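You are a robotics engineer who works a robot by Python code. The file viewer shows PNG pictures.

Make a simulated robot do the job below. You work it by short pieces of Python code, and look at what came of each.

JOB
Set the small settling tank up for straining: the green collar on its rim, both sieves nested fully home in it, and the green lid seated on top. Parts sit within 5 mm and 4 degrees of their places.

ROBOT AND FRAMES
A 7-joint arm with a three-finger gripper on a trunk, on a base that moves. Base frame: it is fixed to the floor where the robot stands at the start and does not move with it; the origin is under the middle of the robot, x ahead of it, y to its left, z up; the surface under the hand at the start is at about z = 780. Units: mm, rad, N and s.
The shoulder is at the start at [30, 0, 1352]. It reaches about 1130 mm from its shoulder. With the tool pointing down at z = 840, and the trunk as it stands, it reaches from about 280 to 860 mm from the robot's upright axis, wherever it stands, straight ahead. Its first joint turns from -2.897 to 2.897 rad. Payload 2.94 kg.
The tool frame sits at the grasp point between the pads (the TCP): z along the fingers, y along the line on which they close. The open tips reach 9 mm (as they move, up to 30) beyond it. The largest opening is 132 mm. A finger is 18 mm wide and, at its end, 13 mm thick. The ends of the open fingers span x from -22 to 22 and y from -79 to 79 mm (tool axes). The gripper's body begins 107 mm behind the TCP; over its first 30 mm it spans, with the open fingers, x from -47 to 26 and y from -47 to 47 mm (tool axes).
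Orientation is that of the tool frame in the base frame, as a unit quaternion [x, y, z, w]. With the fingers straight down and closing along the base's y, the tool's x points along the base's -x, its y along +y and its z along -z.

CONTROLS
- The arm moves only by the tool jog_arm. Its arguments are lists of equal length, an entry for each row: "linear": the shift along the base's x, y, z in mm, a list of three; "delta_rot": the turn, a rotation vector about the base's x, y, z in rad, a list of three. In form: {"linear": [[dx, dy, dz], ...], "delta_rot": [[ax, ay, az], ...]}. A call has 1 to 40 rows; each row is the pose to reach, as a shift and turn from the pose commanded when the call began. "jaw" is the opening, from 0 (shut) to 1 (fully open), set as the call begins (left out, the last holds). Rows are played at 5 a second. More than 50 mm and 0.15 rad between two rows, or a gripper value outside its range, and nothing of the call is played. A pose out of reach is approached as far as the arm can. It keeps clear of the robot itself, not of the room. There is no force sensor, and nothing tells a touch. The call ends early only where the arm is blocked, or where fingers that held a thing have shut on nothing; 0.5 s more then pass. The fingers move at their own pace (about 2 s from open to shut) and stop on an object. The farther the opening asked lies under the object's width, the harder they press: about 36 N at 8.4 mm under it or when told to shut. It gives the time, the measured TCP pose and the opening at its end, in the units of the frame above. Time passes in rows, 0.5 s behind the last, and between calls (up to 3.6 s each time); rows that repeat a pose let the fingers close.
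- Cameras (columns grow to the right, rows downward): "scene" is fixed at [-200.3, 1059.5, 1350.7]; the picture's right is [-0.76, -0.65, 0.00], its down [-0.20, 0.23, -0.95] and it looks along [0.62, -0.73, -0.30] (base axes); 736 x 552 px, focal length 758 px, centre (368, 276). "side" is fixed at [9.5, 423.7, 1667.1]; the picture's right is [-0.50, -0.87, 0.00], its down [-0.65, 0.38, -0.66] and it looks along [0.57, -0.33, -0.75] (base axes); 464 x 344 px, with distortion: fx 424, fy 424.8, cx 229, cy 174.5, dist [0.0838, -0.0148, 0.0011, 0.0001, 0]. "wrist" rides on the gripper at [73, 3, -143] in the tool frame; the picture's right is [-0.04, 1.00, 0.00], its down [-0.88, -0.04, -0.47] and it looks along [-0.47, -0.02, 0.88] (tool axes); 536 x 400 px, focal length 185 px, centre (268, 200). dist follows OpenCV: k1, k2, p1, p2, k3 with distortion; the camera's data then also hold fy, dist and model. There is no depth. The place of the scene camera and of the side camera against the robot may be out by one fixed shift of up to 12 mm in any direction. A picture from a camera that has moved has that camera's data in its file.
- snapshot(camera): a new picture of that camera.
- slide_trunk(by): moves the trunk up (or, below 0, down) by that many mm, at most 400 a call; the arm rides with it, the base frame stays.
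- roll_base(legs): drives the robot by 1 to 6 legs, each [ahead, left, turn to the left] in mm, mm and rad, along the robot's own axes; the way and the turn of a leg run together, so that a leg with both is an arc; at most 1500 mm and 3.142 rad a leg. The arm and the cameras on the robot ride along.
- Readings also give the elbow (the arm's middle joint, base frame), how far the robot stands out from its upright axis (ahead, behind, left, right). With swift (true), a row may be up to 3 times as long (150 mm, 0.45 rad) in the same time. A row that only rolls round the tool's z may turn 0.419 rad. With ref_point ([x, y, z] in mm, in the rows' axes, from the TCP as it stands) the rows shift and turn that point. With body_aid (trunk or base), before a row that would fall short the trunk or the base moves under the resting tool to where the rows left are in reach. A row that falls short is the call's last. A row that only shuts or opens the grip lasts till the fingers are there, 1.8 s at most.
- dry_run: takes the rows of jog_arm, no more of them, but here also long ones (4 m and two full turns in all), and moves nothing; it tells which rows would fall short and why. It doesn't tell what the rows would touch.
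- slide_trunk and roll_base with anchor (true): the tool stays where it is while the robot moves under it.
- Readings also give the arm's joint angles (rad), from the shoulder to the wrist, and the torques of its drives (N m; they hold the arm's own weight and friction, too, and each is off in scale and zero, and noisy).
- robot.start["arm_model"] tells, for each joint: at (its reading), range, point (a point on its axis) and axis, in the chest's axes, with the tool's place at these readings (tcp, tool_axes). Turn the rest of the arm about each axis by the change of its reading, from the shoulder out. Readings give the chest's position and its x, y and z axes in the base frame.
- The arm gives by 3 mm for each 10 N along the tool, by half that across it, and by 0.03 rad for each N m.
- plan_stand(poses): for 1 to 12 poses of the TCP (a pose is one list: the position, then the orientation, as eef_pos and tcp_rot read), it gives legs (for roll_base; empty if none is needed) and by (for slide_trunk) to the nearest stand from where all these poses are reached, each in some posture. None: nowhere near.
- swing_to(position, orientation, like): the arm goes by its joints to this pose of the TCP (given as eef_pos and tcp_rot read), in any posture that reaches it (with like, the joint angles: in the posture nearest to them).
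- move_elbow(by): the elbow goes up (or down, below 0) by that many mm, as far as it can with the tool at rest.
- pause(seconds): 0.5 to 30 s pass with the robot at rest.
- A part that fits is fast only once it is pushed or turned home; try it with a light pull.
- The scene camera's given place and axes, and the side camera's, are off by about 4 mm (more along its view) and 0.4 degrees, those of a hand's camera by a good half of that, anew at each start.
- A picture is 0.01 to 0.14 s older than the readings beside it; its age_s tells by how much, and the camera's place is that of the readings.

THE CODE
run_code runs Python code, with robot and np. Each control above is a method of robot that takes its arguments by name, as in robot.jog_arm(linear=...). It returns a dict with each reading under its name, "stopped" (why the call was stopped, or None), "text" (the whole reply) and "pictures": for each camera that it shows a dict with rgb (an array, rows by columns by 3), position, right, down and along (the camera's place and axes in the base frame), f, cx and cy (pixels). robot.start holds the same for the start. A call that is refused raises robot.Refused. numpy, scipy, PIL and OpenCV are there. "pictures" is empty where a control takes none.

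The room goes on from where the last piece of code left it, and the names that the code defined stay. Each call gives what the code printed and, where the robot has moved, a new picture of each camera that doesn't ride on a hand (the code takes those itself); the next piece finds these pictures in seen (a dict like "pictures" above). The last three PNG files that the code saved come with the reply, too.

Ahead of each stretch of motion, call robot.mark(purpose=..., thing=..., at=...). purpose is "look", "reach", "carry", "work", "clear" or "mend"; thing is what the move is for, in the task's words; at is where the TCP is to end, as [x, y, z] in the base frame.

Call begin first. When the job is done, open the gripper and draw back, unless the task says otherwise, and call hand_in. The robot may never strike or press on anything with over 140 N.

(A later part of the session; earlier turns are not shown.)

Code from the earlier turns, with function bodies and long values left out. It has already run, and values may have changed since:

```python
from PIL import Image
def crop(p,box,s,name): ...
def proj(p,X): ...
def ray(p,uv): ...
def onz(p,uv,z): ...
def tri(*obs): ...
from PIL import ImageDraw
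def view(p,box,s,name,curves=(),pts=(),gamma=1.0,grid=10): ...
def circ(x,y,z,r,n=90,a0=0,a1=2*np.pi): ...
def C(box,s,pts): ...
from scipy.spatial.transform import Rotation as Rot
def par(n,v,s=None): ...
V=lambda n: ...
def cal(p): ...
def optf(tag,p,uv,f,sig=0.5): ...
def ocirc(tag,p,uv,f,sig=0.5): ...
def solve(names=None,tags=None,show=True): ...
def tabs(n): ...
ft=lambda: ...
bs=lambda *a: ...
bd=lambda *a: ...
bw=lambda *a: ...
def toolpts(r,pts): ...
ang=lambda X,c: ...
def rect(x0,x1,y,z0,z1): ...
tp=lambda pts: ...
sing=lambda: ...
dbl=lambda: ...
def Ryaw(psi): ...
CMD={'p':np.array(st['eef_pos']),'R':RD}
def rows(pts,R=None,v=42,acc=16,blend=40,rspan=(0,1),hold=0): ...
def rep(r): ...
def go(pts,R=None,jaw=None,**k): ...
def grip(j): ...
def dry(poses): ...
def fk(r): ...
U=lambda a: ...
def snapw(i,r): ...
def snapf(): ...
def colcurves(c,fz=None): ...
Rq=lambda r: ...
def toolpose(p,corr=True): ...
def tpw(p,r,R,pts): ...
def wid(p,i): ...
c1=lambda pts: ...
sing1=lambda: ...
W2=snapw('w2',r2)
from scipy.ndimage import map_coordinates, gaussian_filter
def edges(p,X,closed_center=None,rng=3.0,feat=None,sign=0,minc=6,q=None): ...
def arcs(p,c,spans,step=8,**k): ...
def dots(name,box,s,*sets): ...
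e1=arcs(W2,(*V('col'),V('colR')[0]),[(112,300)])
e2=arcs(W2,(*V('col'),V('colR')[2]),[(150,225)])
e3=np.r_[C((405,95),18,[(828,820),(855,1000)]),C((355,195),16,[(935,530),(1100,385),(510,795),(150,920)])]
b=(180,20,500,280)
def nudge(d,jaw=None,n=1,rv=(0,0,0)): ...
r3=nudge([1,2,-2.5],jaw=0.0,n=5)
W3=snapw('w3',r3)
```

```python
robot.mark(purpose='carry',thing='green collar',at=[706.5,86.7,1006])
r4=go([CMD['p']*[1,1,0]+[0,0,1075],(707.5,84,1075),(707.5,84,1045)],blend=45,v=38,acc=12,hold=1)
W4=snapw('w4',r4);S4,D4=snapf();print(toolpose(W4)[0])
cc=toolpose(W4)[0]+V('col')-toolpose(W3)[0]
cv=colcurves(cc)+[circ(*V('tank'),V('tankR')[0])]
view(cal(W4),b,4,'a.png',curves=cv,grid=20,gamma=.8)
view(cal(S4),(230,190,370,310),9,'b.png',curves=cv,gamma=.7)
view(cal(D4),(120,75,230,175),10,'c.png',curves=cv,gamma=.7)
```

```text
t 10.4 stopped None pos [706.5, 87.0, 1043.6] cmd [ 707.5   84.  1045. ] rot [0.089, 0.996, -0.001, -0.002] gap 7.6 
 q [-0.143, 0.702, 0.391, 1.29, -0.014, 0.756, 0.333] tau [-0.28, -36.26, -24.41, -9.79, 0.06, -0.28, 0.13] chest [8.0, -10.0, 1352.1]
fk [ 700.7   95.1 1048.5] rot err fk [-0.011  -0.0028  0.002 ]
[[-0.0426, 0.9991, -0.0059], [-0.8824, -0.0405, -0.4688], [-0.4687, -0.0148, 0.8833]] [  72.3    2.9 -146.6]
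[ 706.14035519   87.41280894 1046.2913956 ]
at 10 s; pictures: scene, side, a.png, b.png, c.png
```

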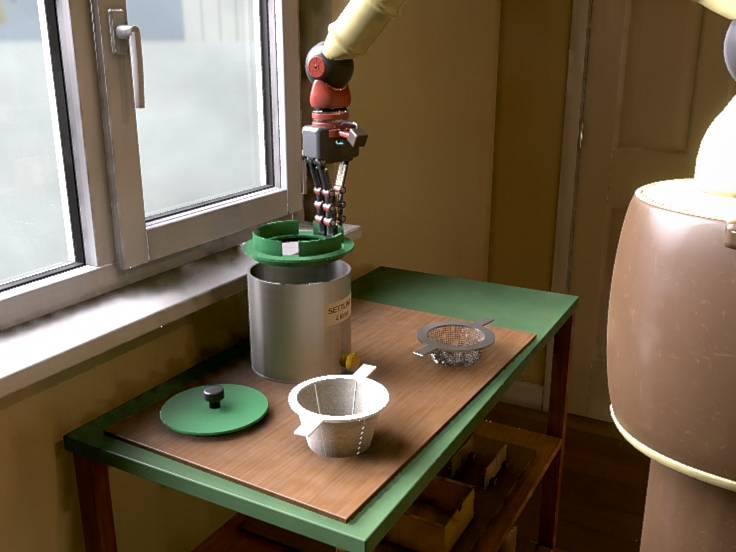

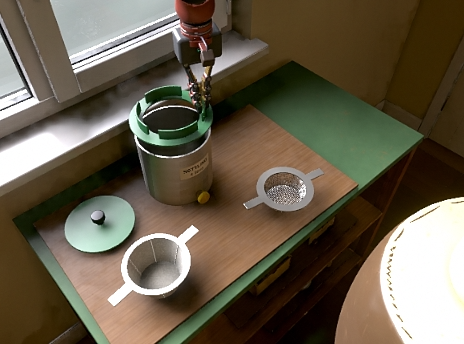

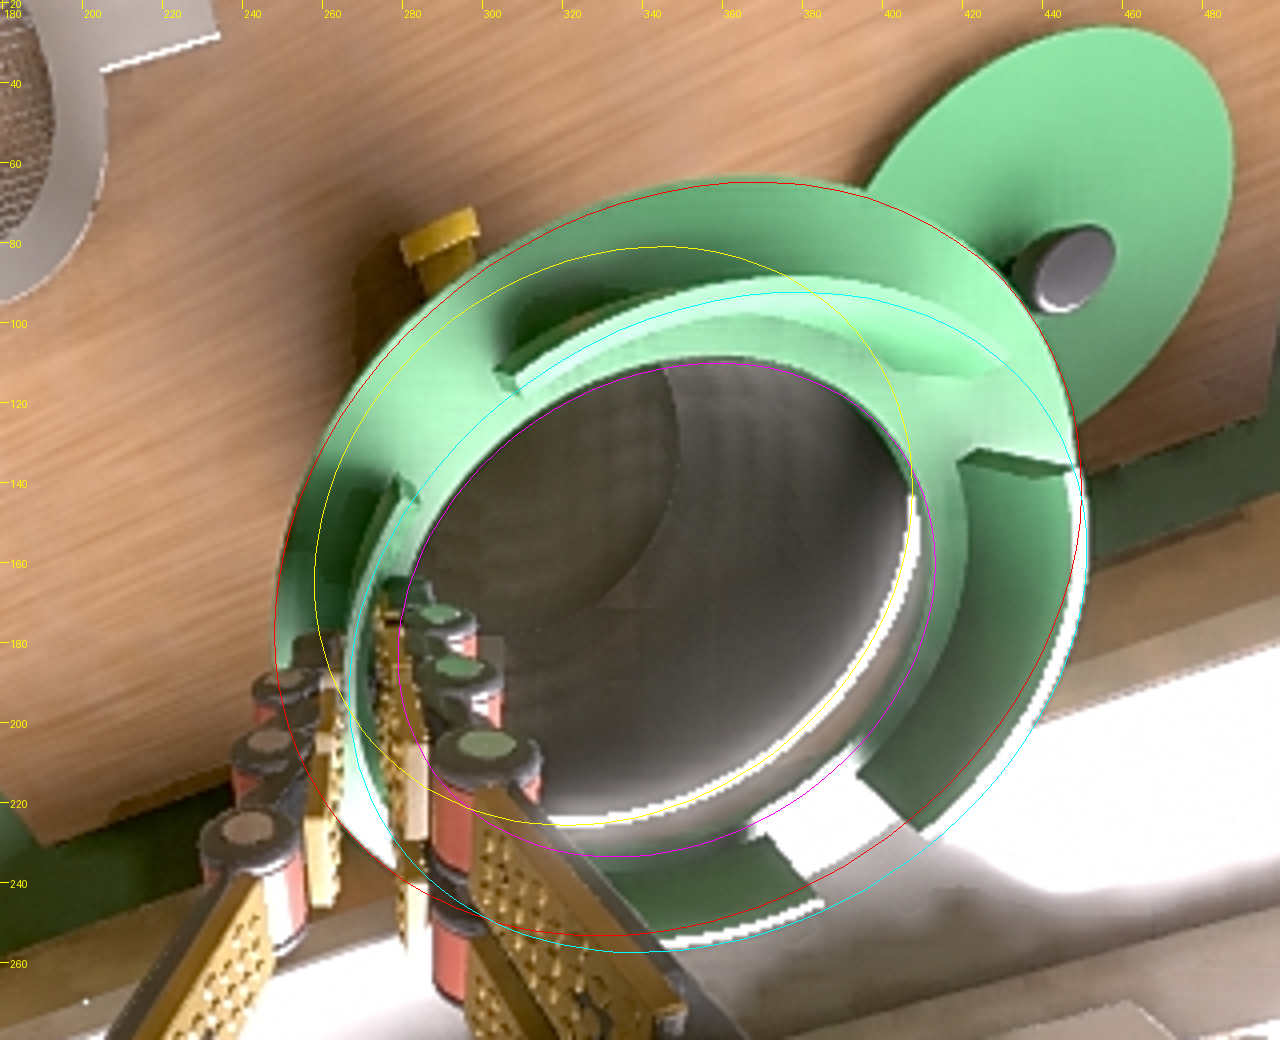

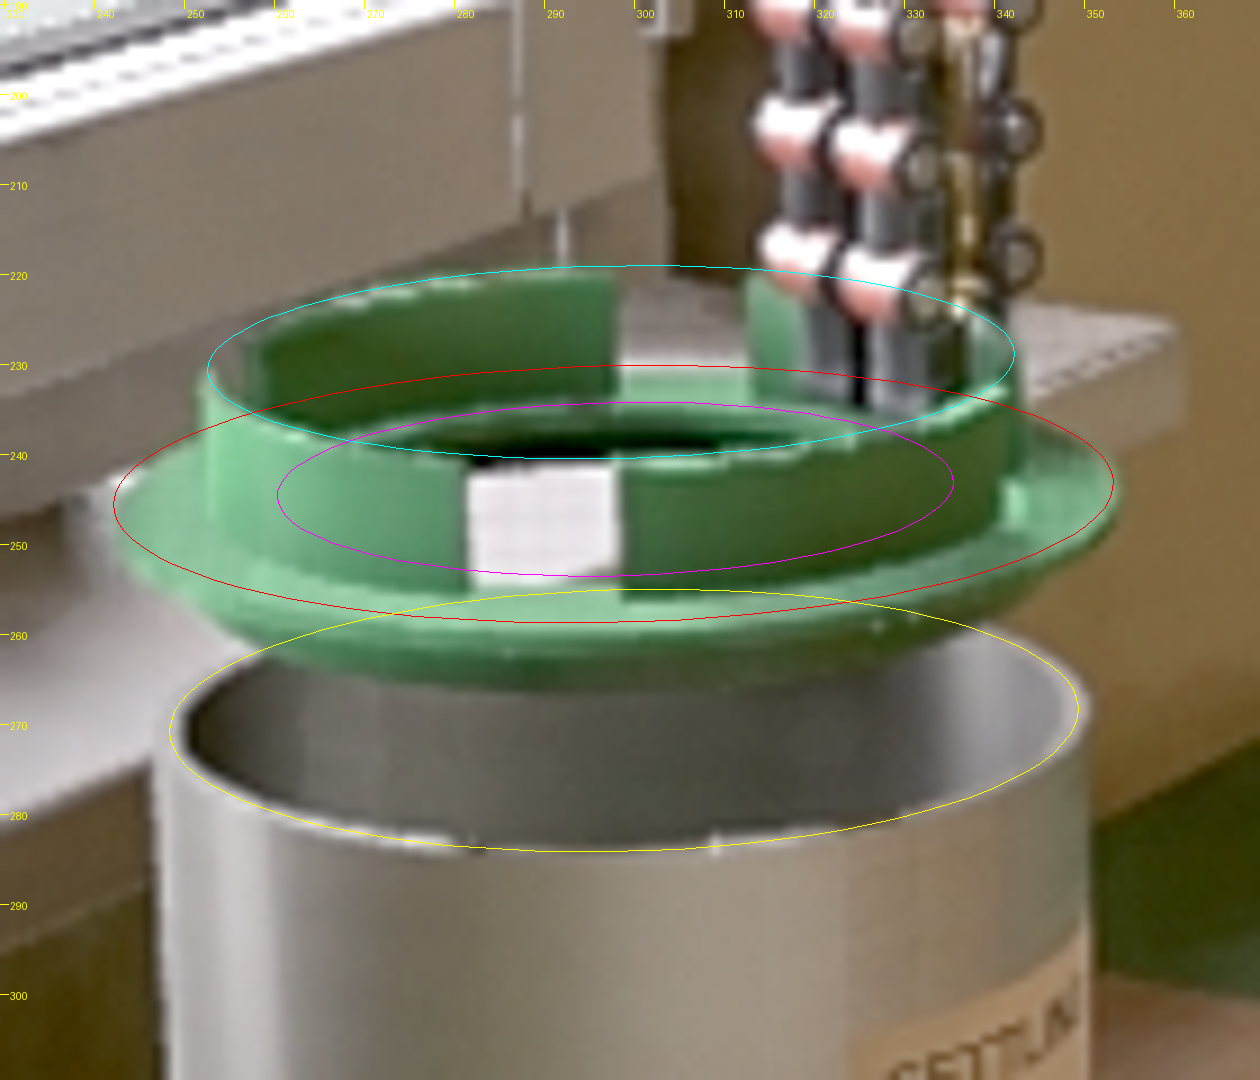

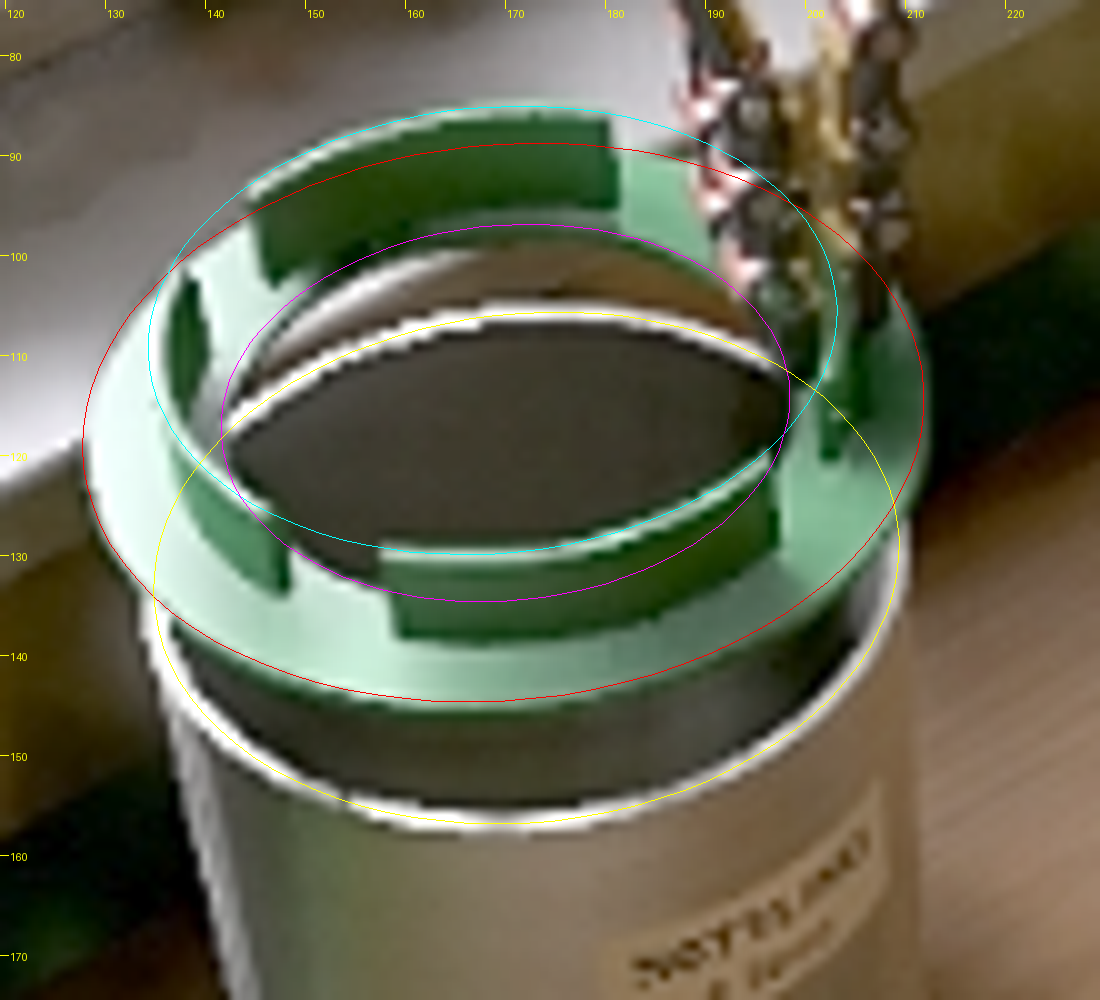

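```python
par('c4',cc)
c4=lambda k,dz=0:(lambda:(*V('c4')[:2],V('c4')[2]+(V('fence')[0] if dz else 0),V('colR')[k]))
e1=arcs(W4,c4(0)(),[(165,250)]);e2=arcs(W4,c4(2)(),[(135,200)])
ocirc('co_w4',W4,e1,c4(0));ocirc('ci_w4',W4,e2,c4(2))
c_=lambda pts:C((180,20),4,pts)
e3=c_([(1073,480),(1080,540),(1064,630),(1040,690),(810,906),(740,930),(675,944)]);ocirc('cf_w4',W4,e3,c4(1,1))
def ridge(p,X,rng=3,thr=200):
    q=cal(p);u=proj(q,X);t=np.gradient(u,axis=0);t/=np.linalg.norm(t,axis=1)[:,None];n=np.c_[t[:,1],-t[:,0]];im=np.asarray(p['rgb']).astype(float).min(2);s=np.arange(-rng,rng+.01,.25);o=[]
    for a,b_ in zip(u,n):
        xy=a+s[:,None]*b_;g=map_coordinates(im,[xy[:,1],xy[:,0]],order=1);w_=np.clip(g-thr,0,None)
        if w_.sum()>0 and w_[0]==0 and w_[-1]==0:o.append(a+b_*(w_@s)/w_.sum())
    return np.array(o).reshape(-1,2)
e4=ridge(W4,circ(*V('tank'),V('tankR')[0],n=14,a0=np.radians(0),a1=np.radians(85)),4);ocirc('t_w4',W4,e4,lambda:(*V('tank'),V('tankR')[0]))
ocirc('cf_s4',S4,C((230,190),9,[(350,300),(450,282),(300,435),(680,463),(790,451),(900,428),(970,403)]),c4(1,1))
ocirc('co_s4',S4,C((230,190),9,[(110,505),(1120,485),(680,368),(560,626)]),c4(0))
ocirc('cf_d4',D4,C((120,75),10,[(310,158),(420,120),(550,108),(400,553),(520,554),(660,522),(760,466),(220,478)]),c4(1,1))
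ocirc('co_d4',D4,C((120,75),10,[(930,400),(840,570),(650,672),(470,702),(280,668),(130,565),(92,480)]),c4(0))
optf('kn_w4',W4,c_([(1071,269)]),lambda:[*V('lid')[:2],V('knobz')[0]])
e5=arcs(W4,(*V('lid'),V('lidR')[0]),[(20,250)],step=20);ocirc('l_w4',W4,e5,lambda:(*V('lid'),V('lidR')[0]))
optf('B2w4',W4,c_([(45,845)]),lambda:[*V('B2'),V('zboard')[0]],.7);optf('B3w4',W4,c_([(1265,412)]),lambda:[*V('B3'),V('zboard')[0]],.7)
optf('sm_w4',W4,c_([(221,38)]),lambda:tabs('sm')[0],.7)
solve(show=['wrist_r','wrist_t','c4','colR','tank','w4_t','w4_r','sm','big','lid','knobz','zboard'])
print(toolpose(W4)[0])
def svcurves(n):
    t=tabs(n);return [circ(*V(n)[:3],V(n.rstrip('0123456789')+'R')[0]),circ(*V(n)[:3],V(n.rstrip('0123456789')+'R')[1]),t[[0,1,3,2,0]]]
bb=(0,0,536,300);view(cal(W4),bb,3,'a.png',curves=colcurves(V('c4'))+svcurves('sm')+svcurves('big'),grid=20);dots('a.png',bb,3,e1,e2,e3,e4,e5)
```

```text
wrist_r [ 0.0039 -0.0018 -0.0009] +- [0.002  0.0018 0.0016]
wrist_t [-2.72 -2.5   1.96] +- [0.4 0.6 0.9]
sm [521.23 -44.16 831.82  89.72] +- [0.7 0.7 1.3 0.2]
big [474.35 327.23 861.55 107.65] +- [1.  1.1 1.4 0.2]
tank [719.39 161.16 967.42] +- [0.9 0.8 1.2]
lid [680.18 392.74 801.57] +- [1.1 1.2 1.4]
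knobz [829.9] +- [1.5]
colR [96.63 77.6  65.49] +- [0.3 0.3 0.2]
zboard [787.11] +- [1.4]
w4_t [ 0.57 -0.57  0.36] +- [0.7 0.7 0.6]
w4_r [ 0.0001 -0.0002 -0.0009] +- [0.0014 0.0016 0.0016]
c4 [ 720.39  159.54 1012.  ] +- [0.8 0.8 1.2]
bad: {'pad_w': 1.6, 'cfi_w1': 1.7, 'ci_w2': 2.5, 'l_w4': 2.2} cost 140.61452708731298
[ 706.71641406   86.79355541 1046.65678338]
at 10 s; pictures: a.png
```

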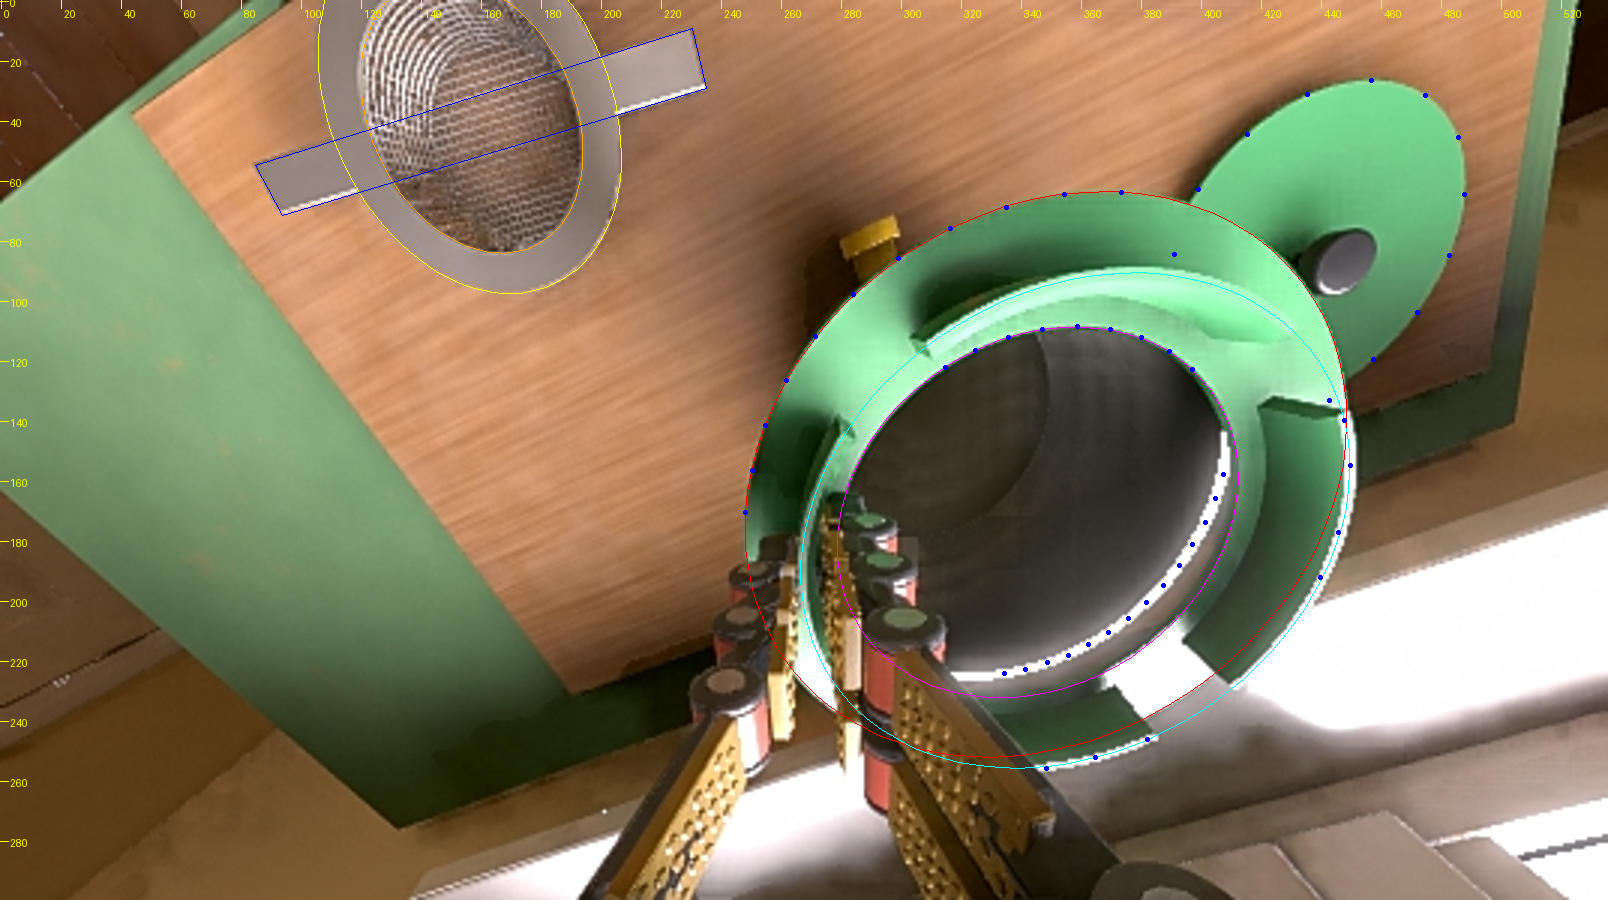

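```python
e5=e5[1:-1];ocirc('l_w4',W4,e5,lambda:(*V('lid'),V('lidR')[0]))
p=CMD['p'].copy()
r5=go([p+[-1,1.6,-18],p+[-1,1.6,-41.5]],v=9,acc=4,blend=5,hold=1)
W5=snapw('w5',r5);S5,D5=snapf();print(toolpose(W5)[0])
cv=colcurves(V('tank')+[0,0,5])
view(cal(W5),b,4,'a.png',curves=cv,grid=20,gamma=.8)
view(cal(S5),(230,210,370,310),9,'b.png',curves=cv,gamma=.7)
view(cal(D5),(120,80,230,180),10,'c.png',curves=cv,gamma=.7)
```

```text
t 12.1 stopped None pos [704.8, 88.6, 1004.8] cmd [ 706.5   85.6 1003.5] rot [0.09, 0.996, 0.002, -0.001] gap 7.6 
 q [-0.141, 0.754, 0.414, 1.271, -0.005, 0.698, 0.326] tau [0.43, -35.65, -22.45, -8.41, -0.28, -0.14, 0.18] chest [7.9, -9.9, 1352.1]
fk [ 698.4   95.2 1007.2] rot err fk [-0.0045 -0.004   0.0007]
[[-0.0432, 0.9991, -0.0089], [-0.8817, -0.0422, -0.47], [-0.4699, -0.0125, 0.8826]] [  71.7    2.1 -143. ]
[ 705.14879867   88.39371788 1004.06433192]
at 12 s; pictures: scene, side, a.png, b.png, c.png
```

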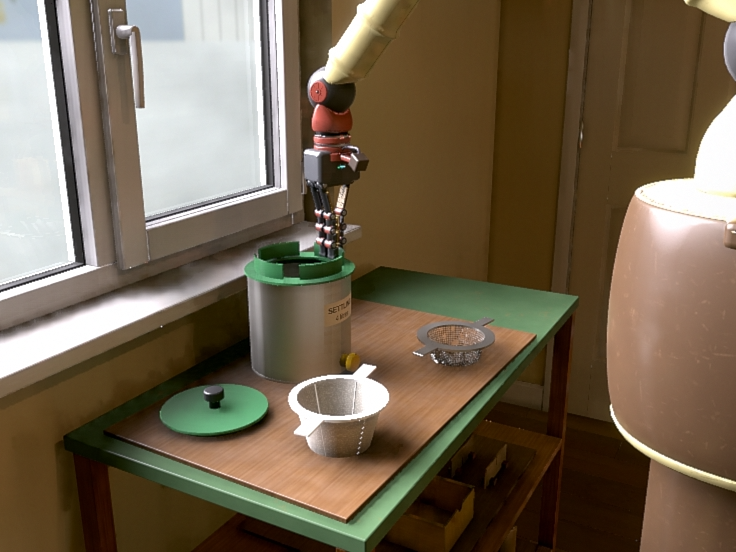

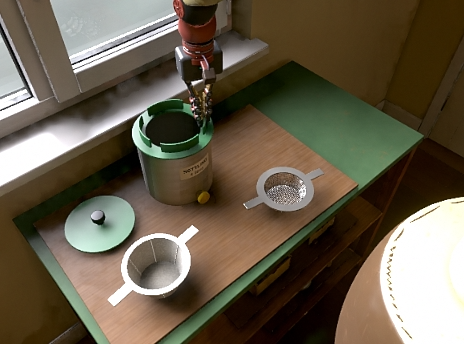

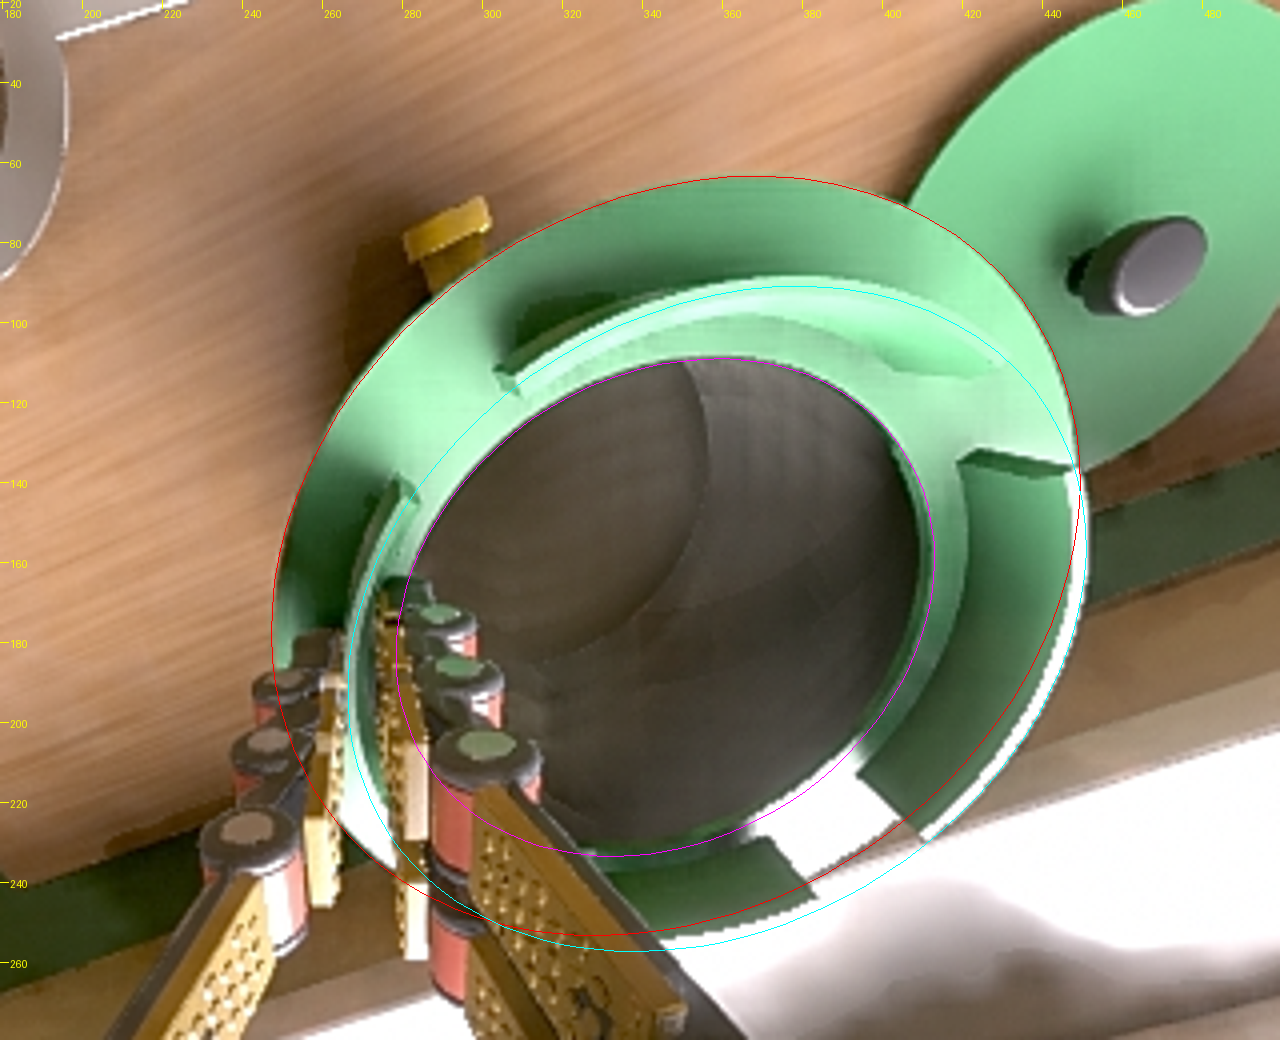

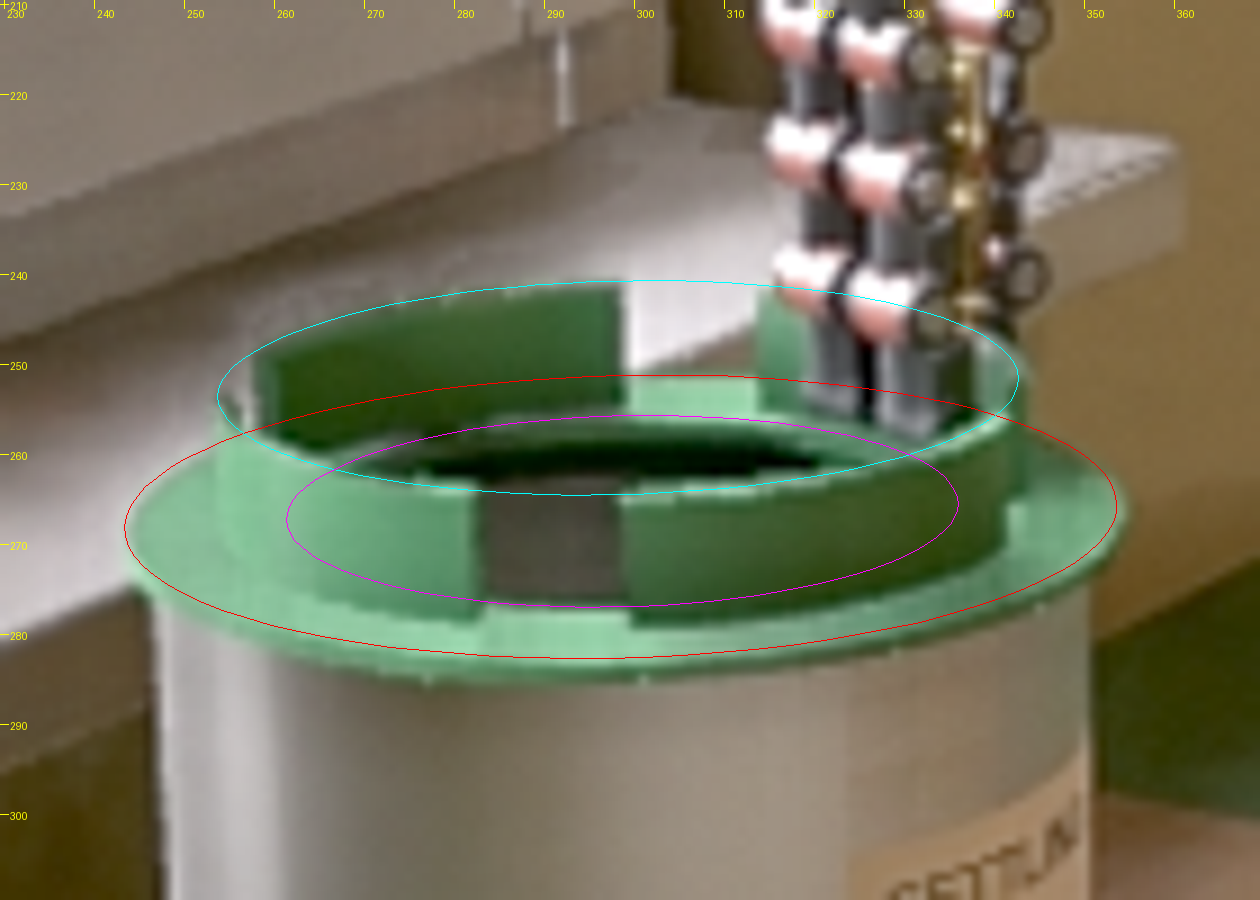

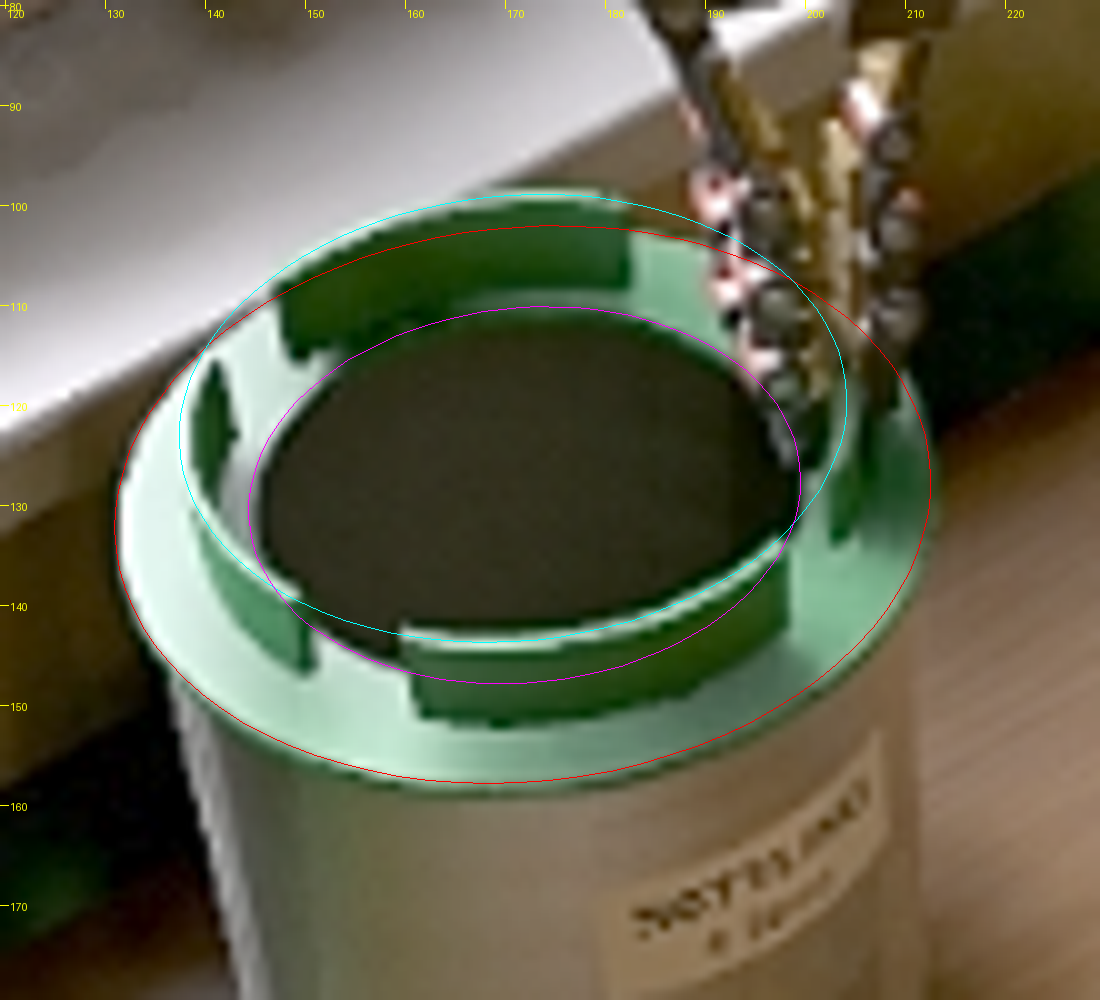

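```python
robot.mark(purpose='clear',thing='green collar',at=[705,88.5,1050])
r=grip(0.32)
OFF=np.array([-1.2,3.0,0.8])
g=V('big')[:3]+105*U(V('big')[3]+180);print(g)
robot.mark(purpose='reach',thing='deep fine sieve',at=[float(g[0]),float(g[1]),884])
p=CMD['p'].copy();h=g-OFF
r6=go([(p[0],p[1],1068),(h[0],h[1],1055),(h[0],h[1],930)],Ryaw(V('big')[3]),blend=55,rspan=(.12,.88),hold=1)
W6=snapw('w6',r6);S6,D6=snapf();print(toolpose(W6)[0])
view(cal(W6),(0,0,536,400),3,'a.png',curves=svcurves('big'),grid=20)
view(cal(S6),(230,210,370,310),9,'b.png',curves=cv,gamma=.7)
view(cal(D6),(120,80,230,180),10,'c.png',curves=cv,gamma=.7)
```

```text
t 13.3 stopped None pos [702.9, 87.8, 1003.6] cmd [ 706.5   85.6 1003.5] rot [0.09, 0.996, 0.003, -0.001] gap 41.6 
 q [-0.141, 0.754, 0.415, 1.271, -0.003, 0.696, 0.325] tau [-0.56, -36.37, -22.41, -8.88, 0.02, -0.27, 0.09] chest [7.9, -10.0, 1352.1]
[506.18381244 227.17681357 861.54965047]
t 16.4 stopped None pos [503.4, 226.1, 932.7] cmd [507.4 224.2 930. ] rot [0.589, 0.808, 0.001, 0.0] gap 41.6 
 q [-0.461, 0.576, 0.646, 1.587, -0.021, 0.33, 1.742] tau [-0.49, -29.74, -18.33, -4.59, -0.01, -0.39, 0.18] chest [7.4, -7.6, 1351.6]
fk [497.3 233.1 930.9] rot err fk [-0.0077 -0.0053  0.0019]
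[[-0.0418, 0.9992, 0.0002], [-0.8831, -0.0369, -0.4677], [-0.4673, -0.0198, 0.8839]] [  71.8    2.1 -143.7]
[502.02226501 225.81719908 932.45712467]
at 16 s; pictures: scene, side, a.png, b.png, c.png
```

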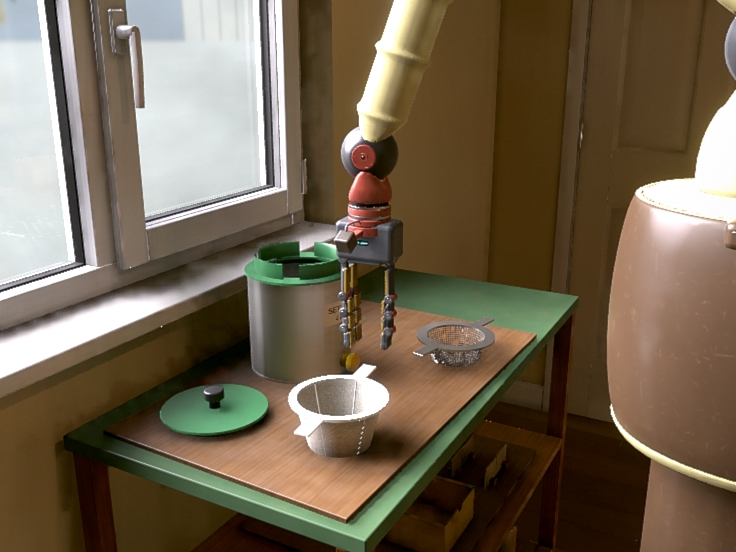

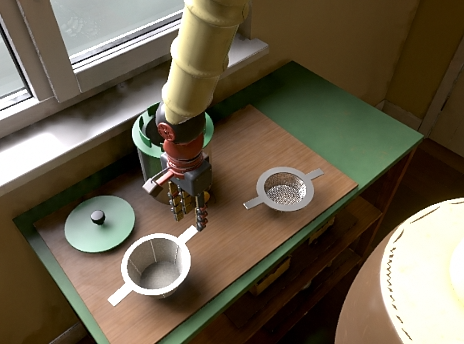

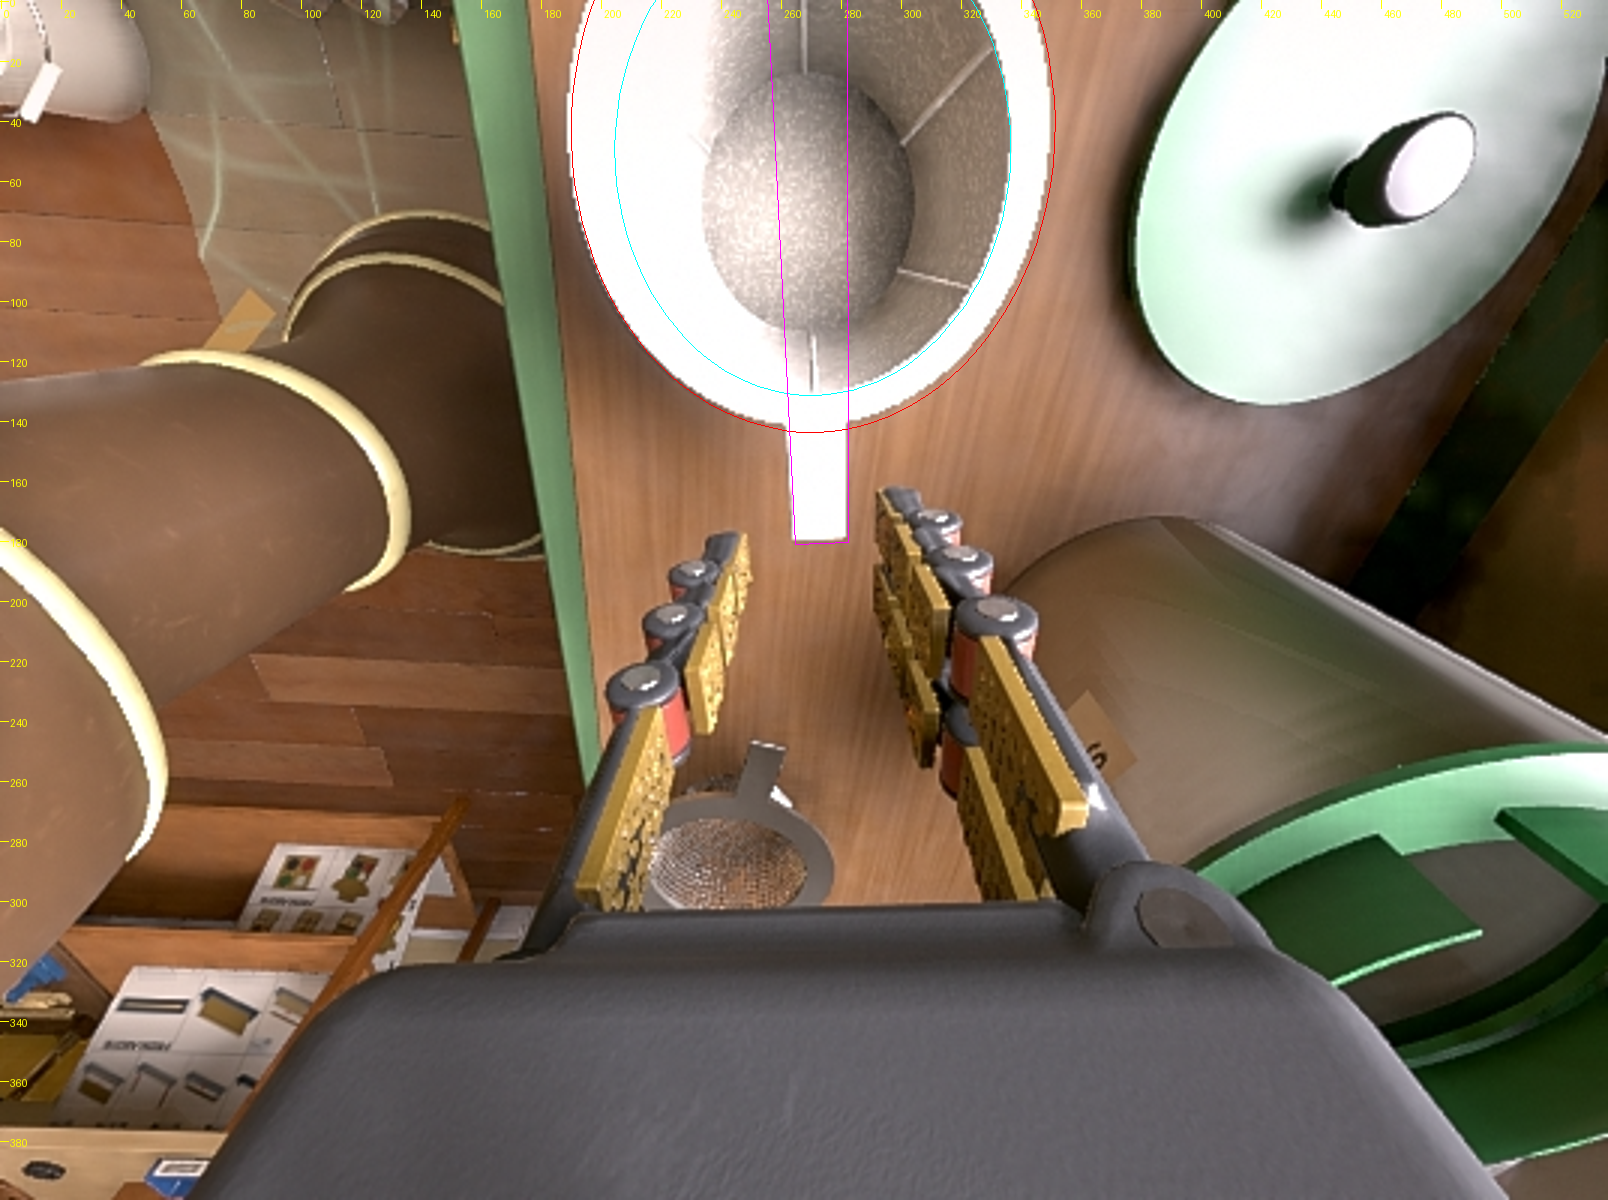

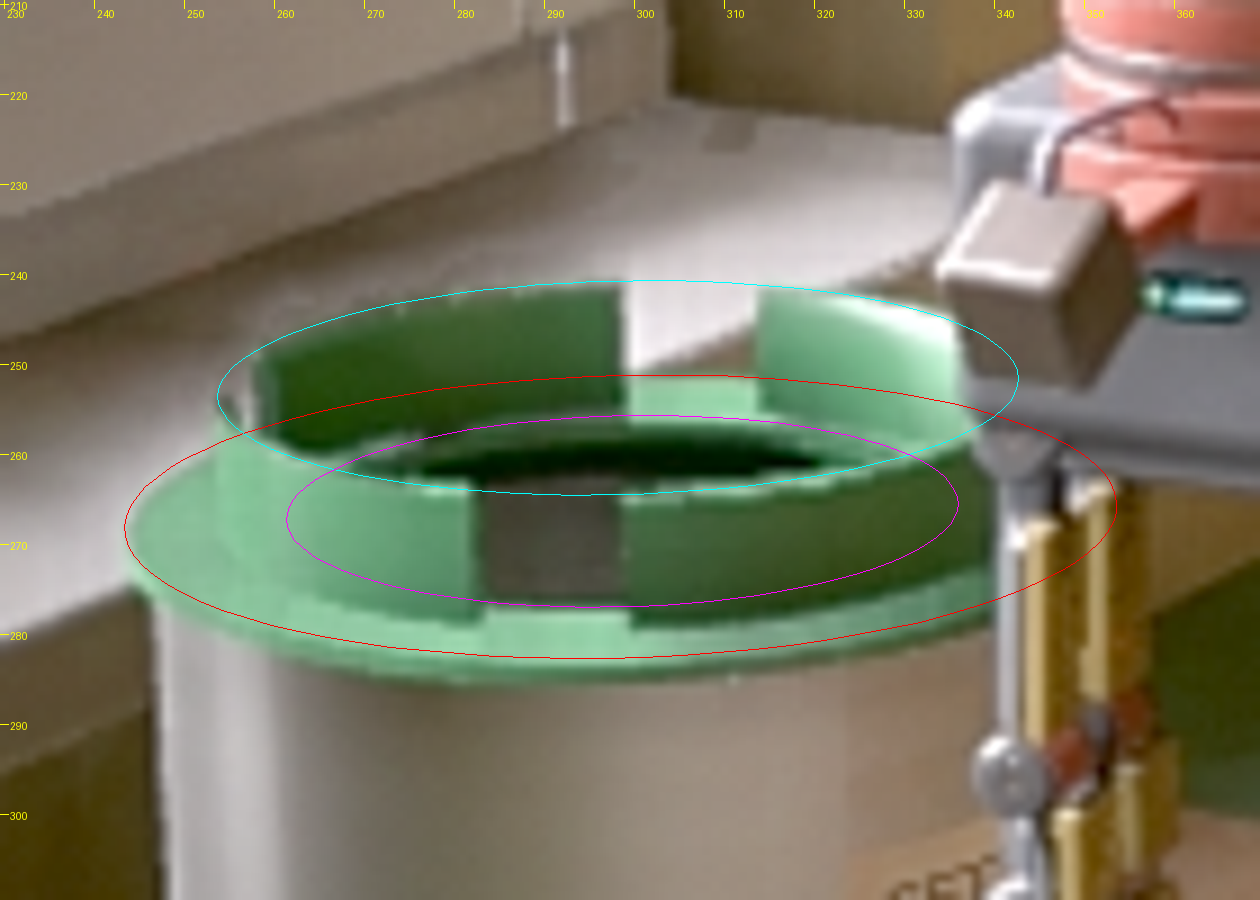

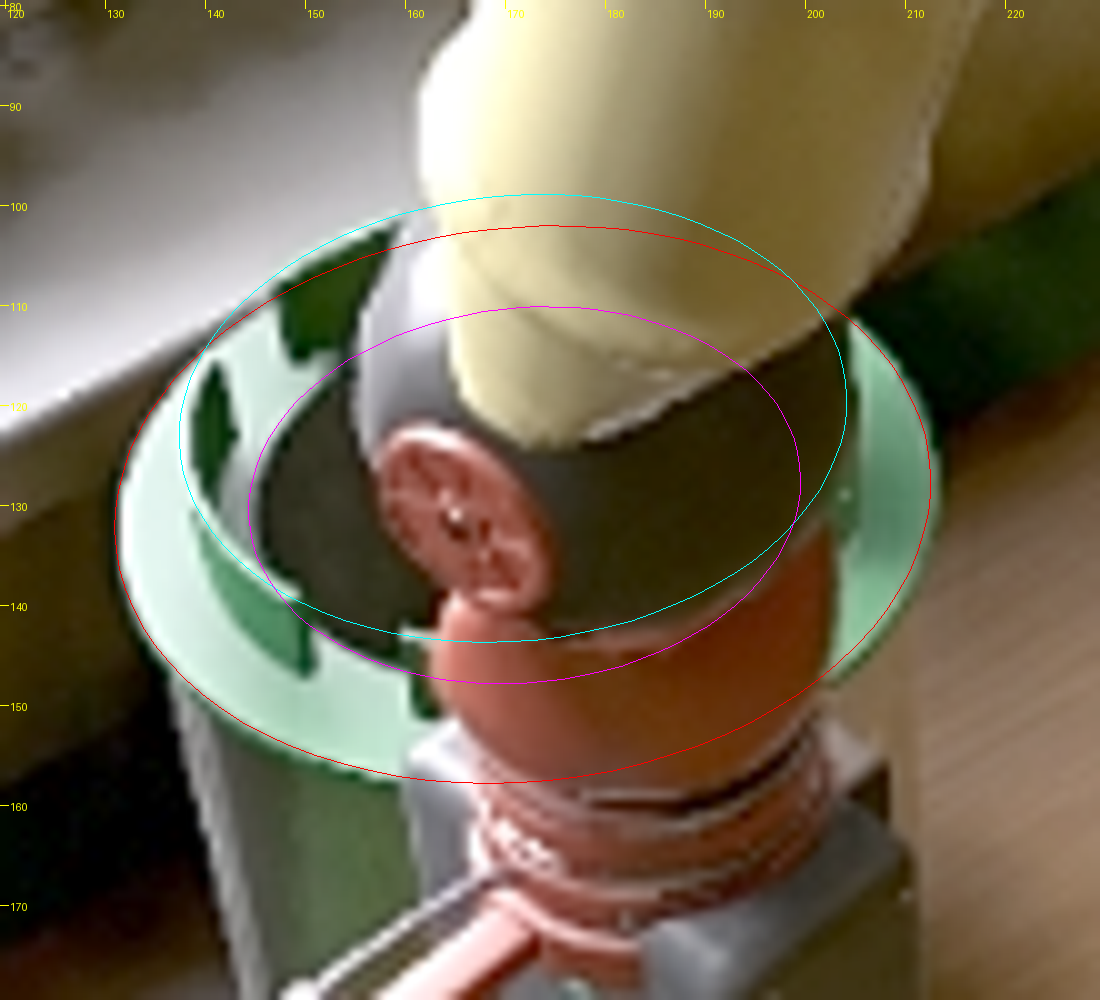

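```python
def pads(p,gap,tz):
    h=gap/2;return [tpw(p,0,0,rect(-9,9,-h,tz,tz-26)),tpw(p,0,0,rect(4,22,h,tz,tz-26)),tpw(p,0,0,rect(-22,-4,h,tz,tz-26))]
e1=arcs(W6,(*V('big')[:3],V('bigR')[0]),[(195,270),(305,385)]);ocirc('bo_w6',W6,e1,lambda:(*V('big')[:3],V('bigR')[0]))
e2=arcs(W6,(*V('big')[:3],V('bigR')[1]),[(310,375)]);ocirc('bi_w6',W6,e2,lambda:(*V('big')[:3],V('bigR')[1]))
e3=arcs(W6,(*V('lid'),V('lidR')[0]),[(180,350)],step=15);ocirc('l_w6',W6,e3,lambda:(*V('lid'),V('lidR')[0]))
optf('kn_w6',W6,C((0,0),3,[(1431,166)]),lambda:[*V('lid')[:2],V('knobz')[0]],.7)
optf('kn_w5',W5,c_([(1161,266)]),lambda:[*V('lid')[:2],V('knobz')[0]],.7)
optf('bt_w6',W6,C((0,0),3,[(847,540),(793,541)]),lambda:tabs('big')[2:])
optf('st_w6',W6,C((0,0),3,[(787,748),(750,742)]),lambda:tabs('sm')[:2],.7)
par('c5',V('tank')+[0,0,5]);par('slot',[34.6,10.3])
c5=lambda k,dz=0:(lambda:(*V('c5')[:2],V('c5')[2]+(V('fence')[0] if dz else 0),V('colR')[k]))
ocirc('co_w5',W5,arcs(W5,c5(0)(),[(165,250)]),c5(0));ocirc('ci_w5',W5,arcs(W5,c5(2)(),[(135,200)]),c5(2))
ocirc('cf_w5',W5,c_([(1073,480),(1080,540),(1064,630),(1040,690),(930,830)]),c5(1,1))
ocirc('cf_s6',S6,C((230,210),9,[(400,308),(520,290),(450,488),(680,495),(790,479),(900,459),(830,297)]),c5(1,1))
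ocirc('co_s6',S6,C((230,210),9,[(125,530),(690,377),(570,660)]),c5(0))
ocirc('cf_w6',W6,C((0,0),3,[(1345,979),(1400,956),(1470,935)]),c5(1,1))
ocirc('co_w6',W6,C((0,0),3,[(1230,858),(1330,802),(1450,765),(1580,752)]),c5(0),.7)
solve(show=['wrist_r','wrist_t','c5','colR','tank','w6_t','w6_r','sm','big','bigR','tab','lid','knobz','zboard','tip42'])
print(toolpose(W6)[0])
bb=(170,0,370,230);view(cal(W6),bb,5,'a.png',curves=svcurves('big')+pads(W6,41.8,V('tip42')[0]),grid=20);dots('a.png',bb,5,e1,e2)
view(cal(S6),(325,315,405,390),14,'b.png',curves=svcurves('big')+pads(W6,41.8,V('tip42')[0]))
view(W6,(235,238,285,290),20,'c.png',gamma=.8)
```

```text
wrist_r [ 0.003  -0.0022 -0.0011] +- [0.0017 0.0017 0.0015]
wrist_t [-2.62 -2.63  1.92] +- [0.3 0.6 0.9]
sm [520.86 -43.92 831.22  89.86] +- [0.6 0.6 1.2 0.2]
big [473.46 327.78 860.98 107.74] +- [0.7 0.7 1.3 0.2]
tab [118.06  10.96] +- [0.3 0.2]
bigR [72.99 60.83] +- [0.2 0.2]
tank [719.19 161.82 966.99] +- [0.7 0.6 1.2]
lid [679.86 393.69 800.84] +- [0.8 0.9 1.3]
knobz [830.11] +- [1.4]
colR [96.8  77.63 65.59] +- [0.3 0.2 0.2]
zboard [786.53] +- [1.4]
tip42 [29.6] +- [1.2]
w6_t [ 0.69 -0.54 -0.26] +- [0.6 0.7 0.5]
w6_r [-0.001   0.0002 -0.0004] +- [0.0017 0.0016 0.0015]
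c5 [719.41 161.43 970.93] +- [0.7 0.6 1.2]
bad: {'pad_w': 1.6, 'cfi_w1': 1.7, 'ci_w2': 2.5, 'co_w6': 1.7} cost 147.75796765914328
[502.66504424 225.11812887 932.2711052 ]
at 16 s; pictures: a.png, b.png, c.png
```

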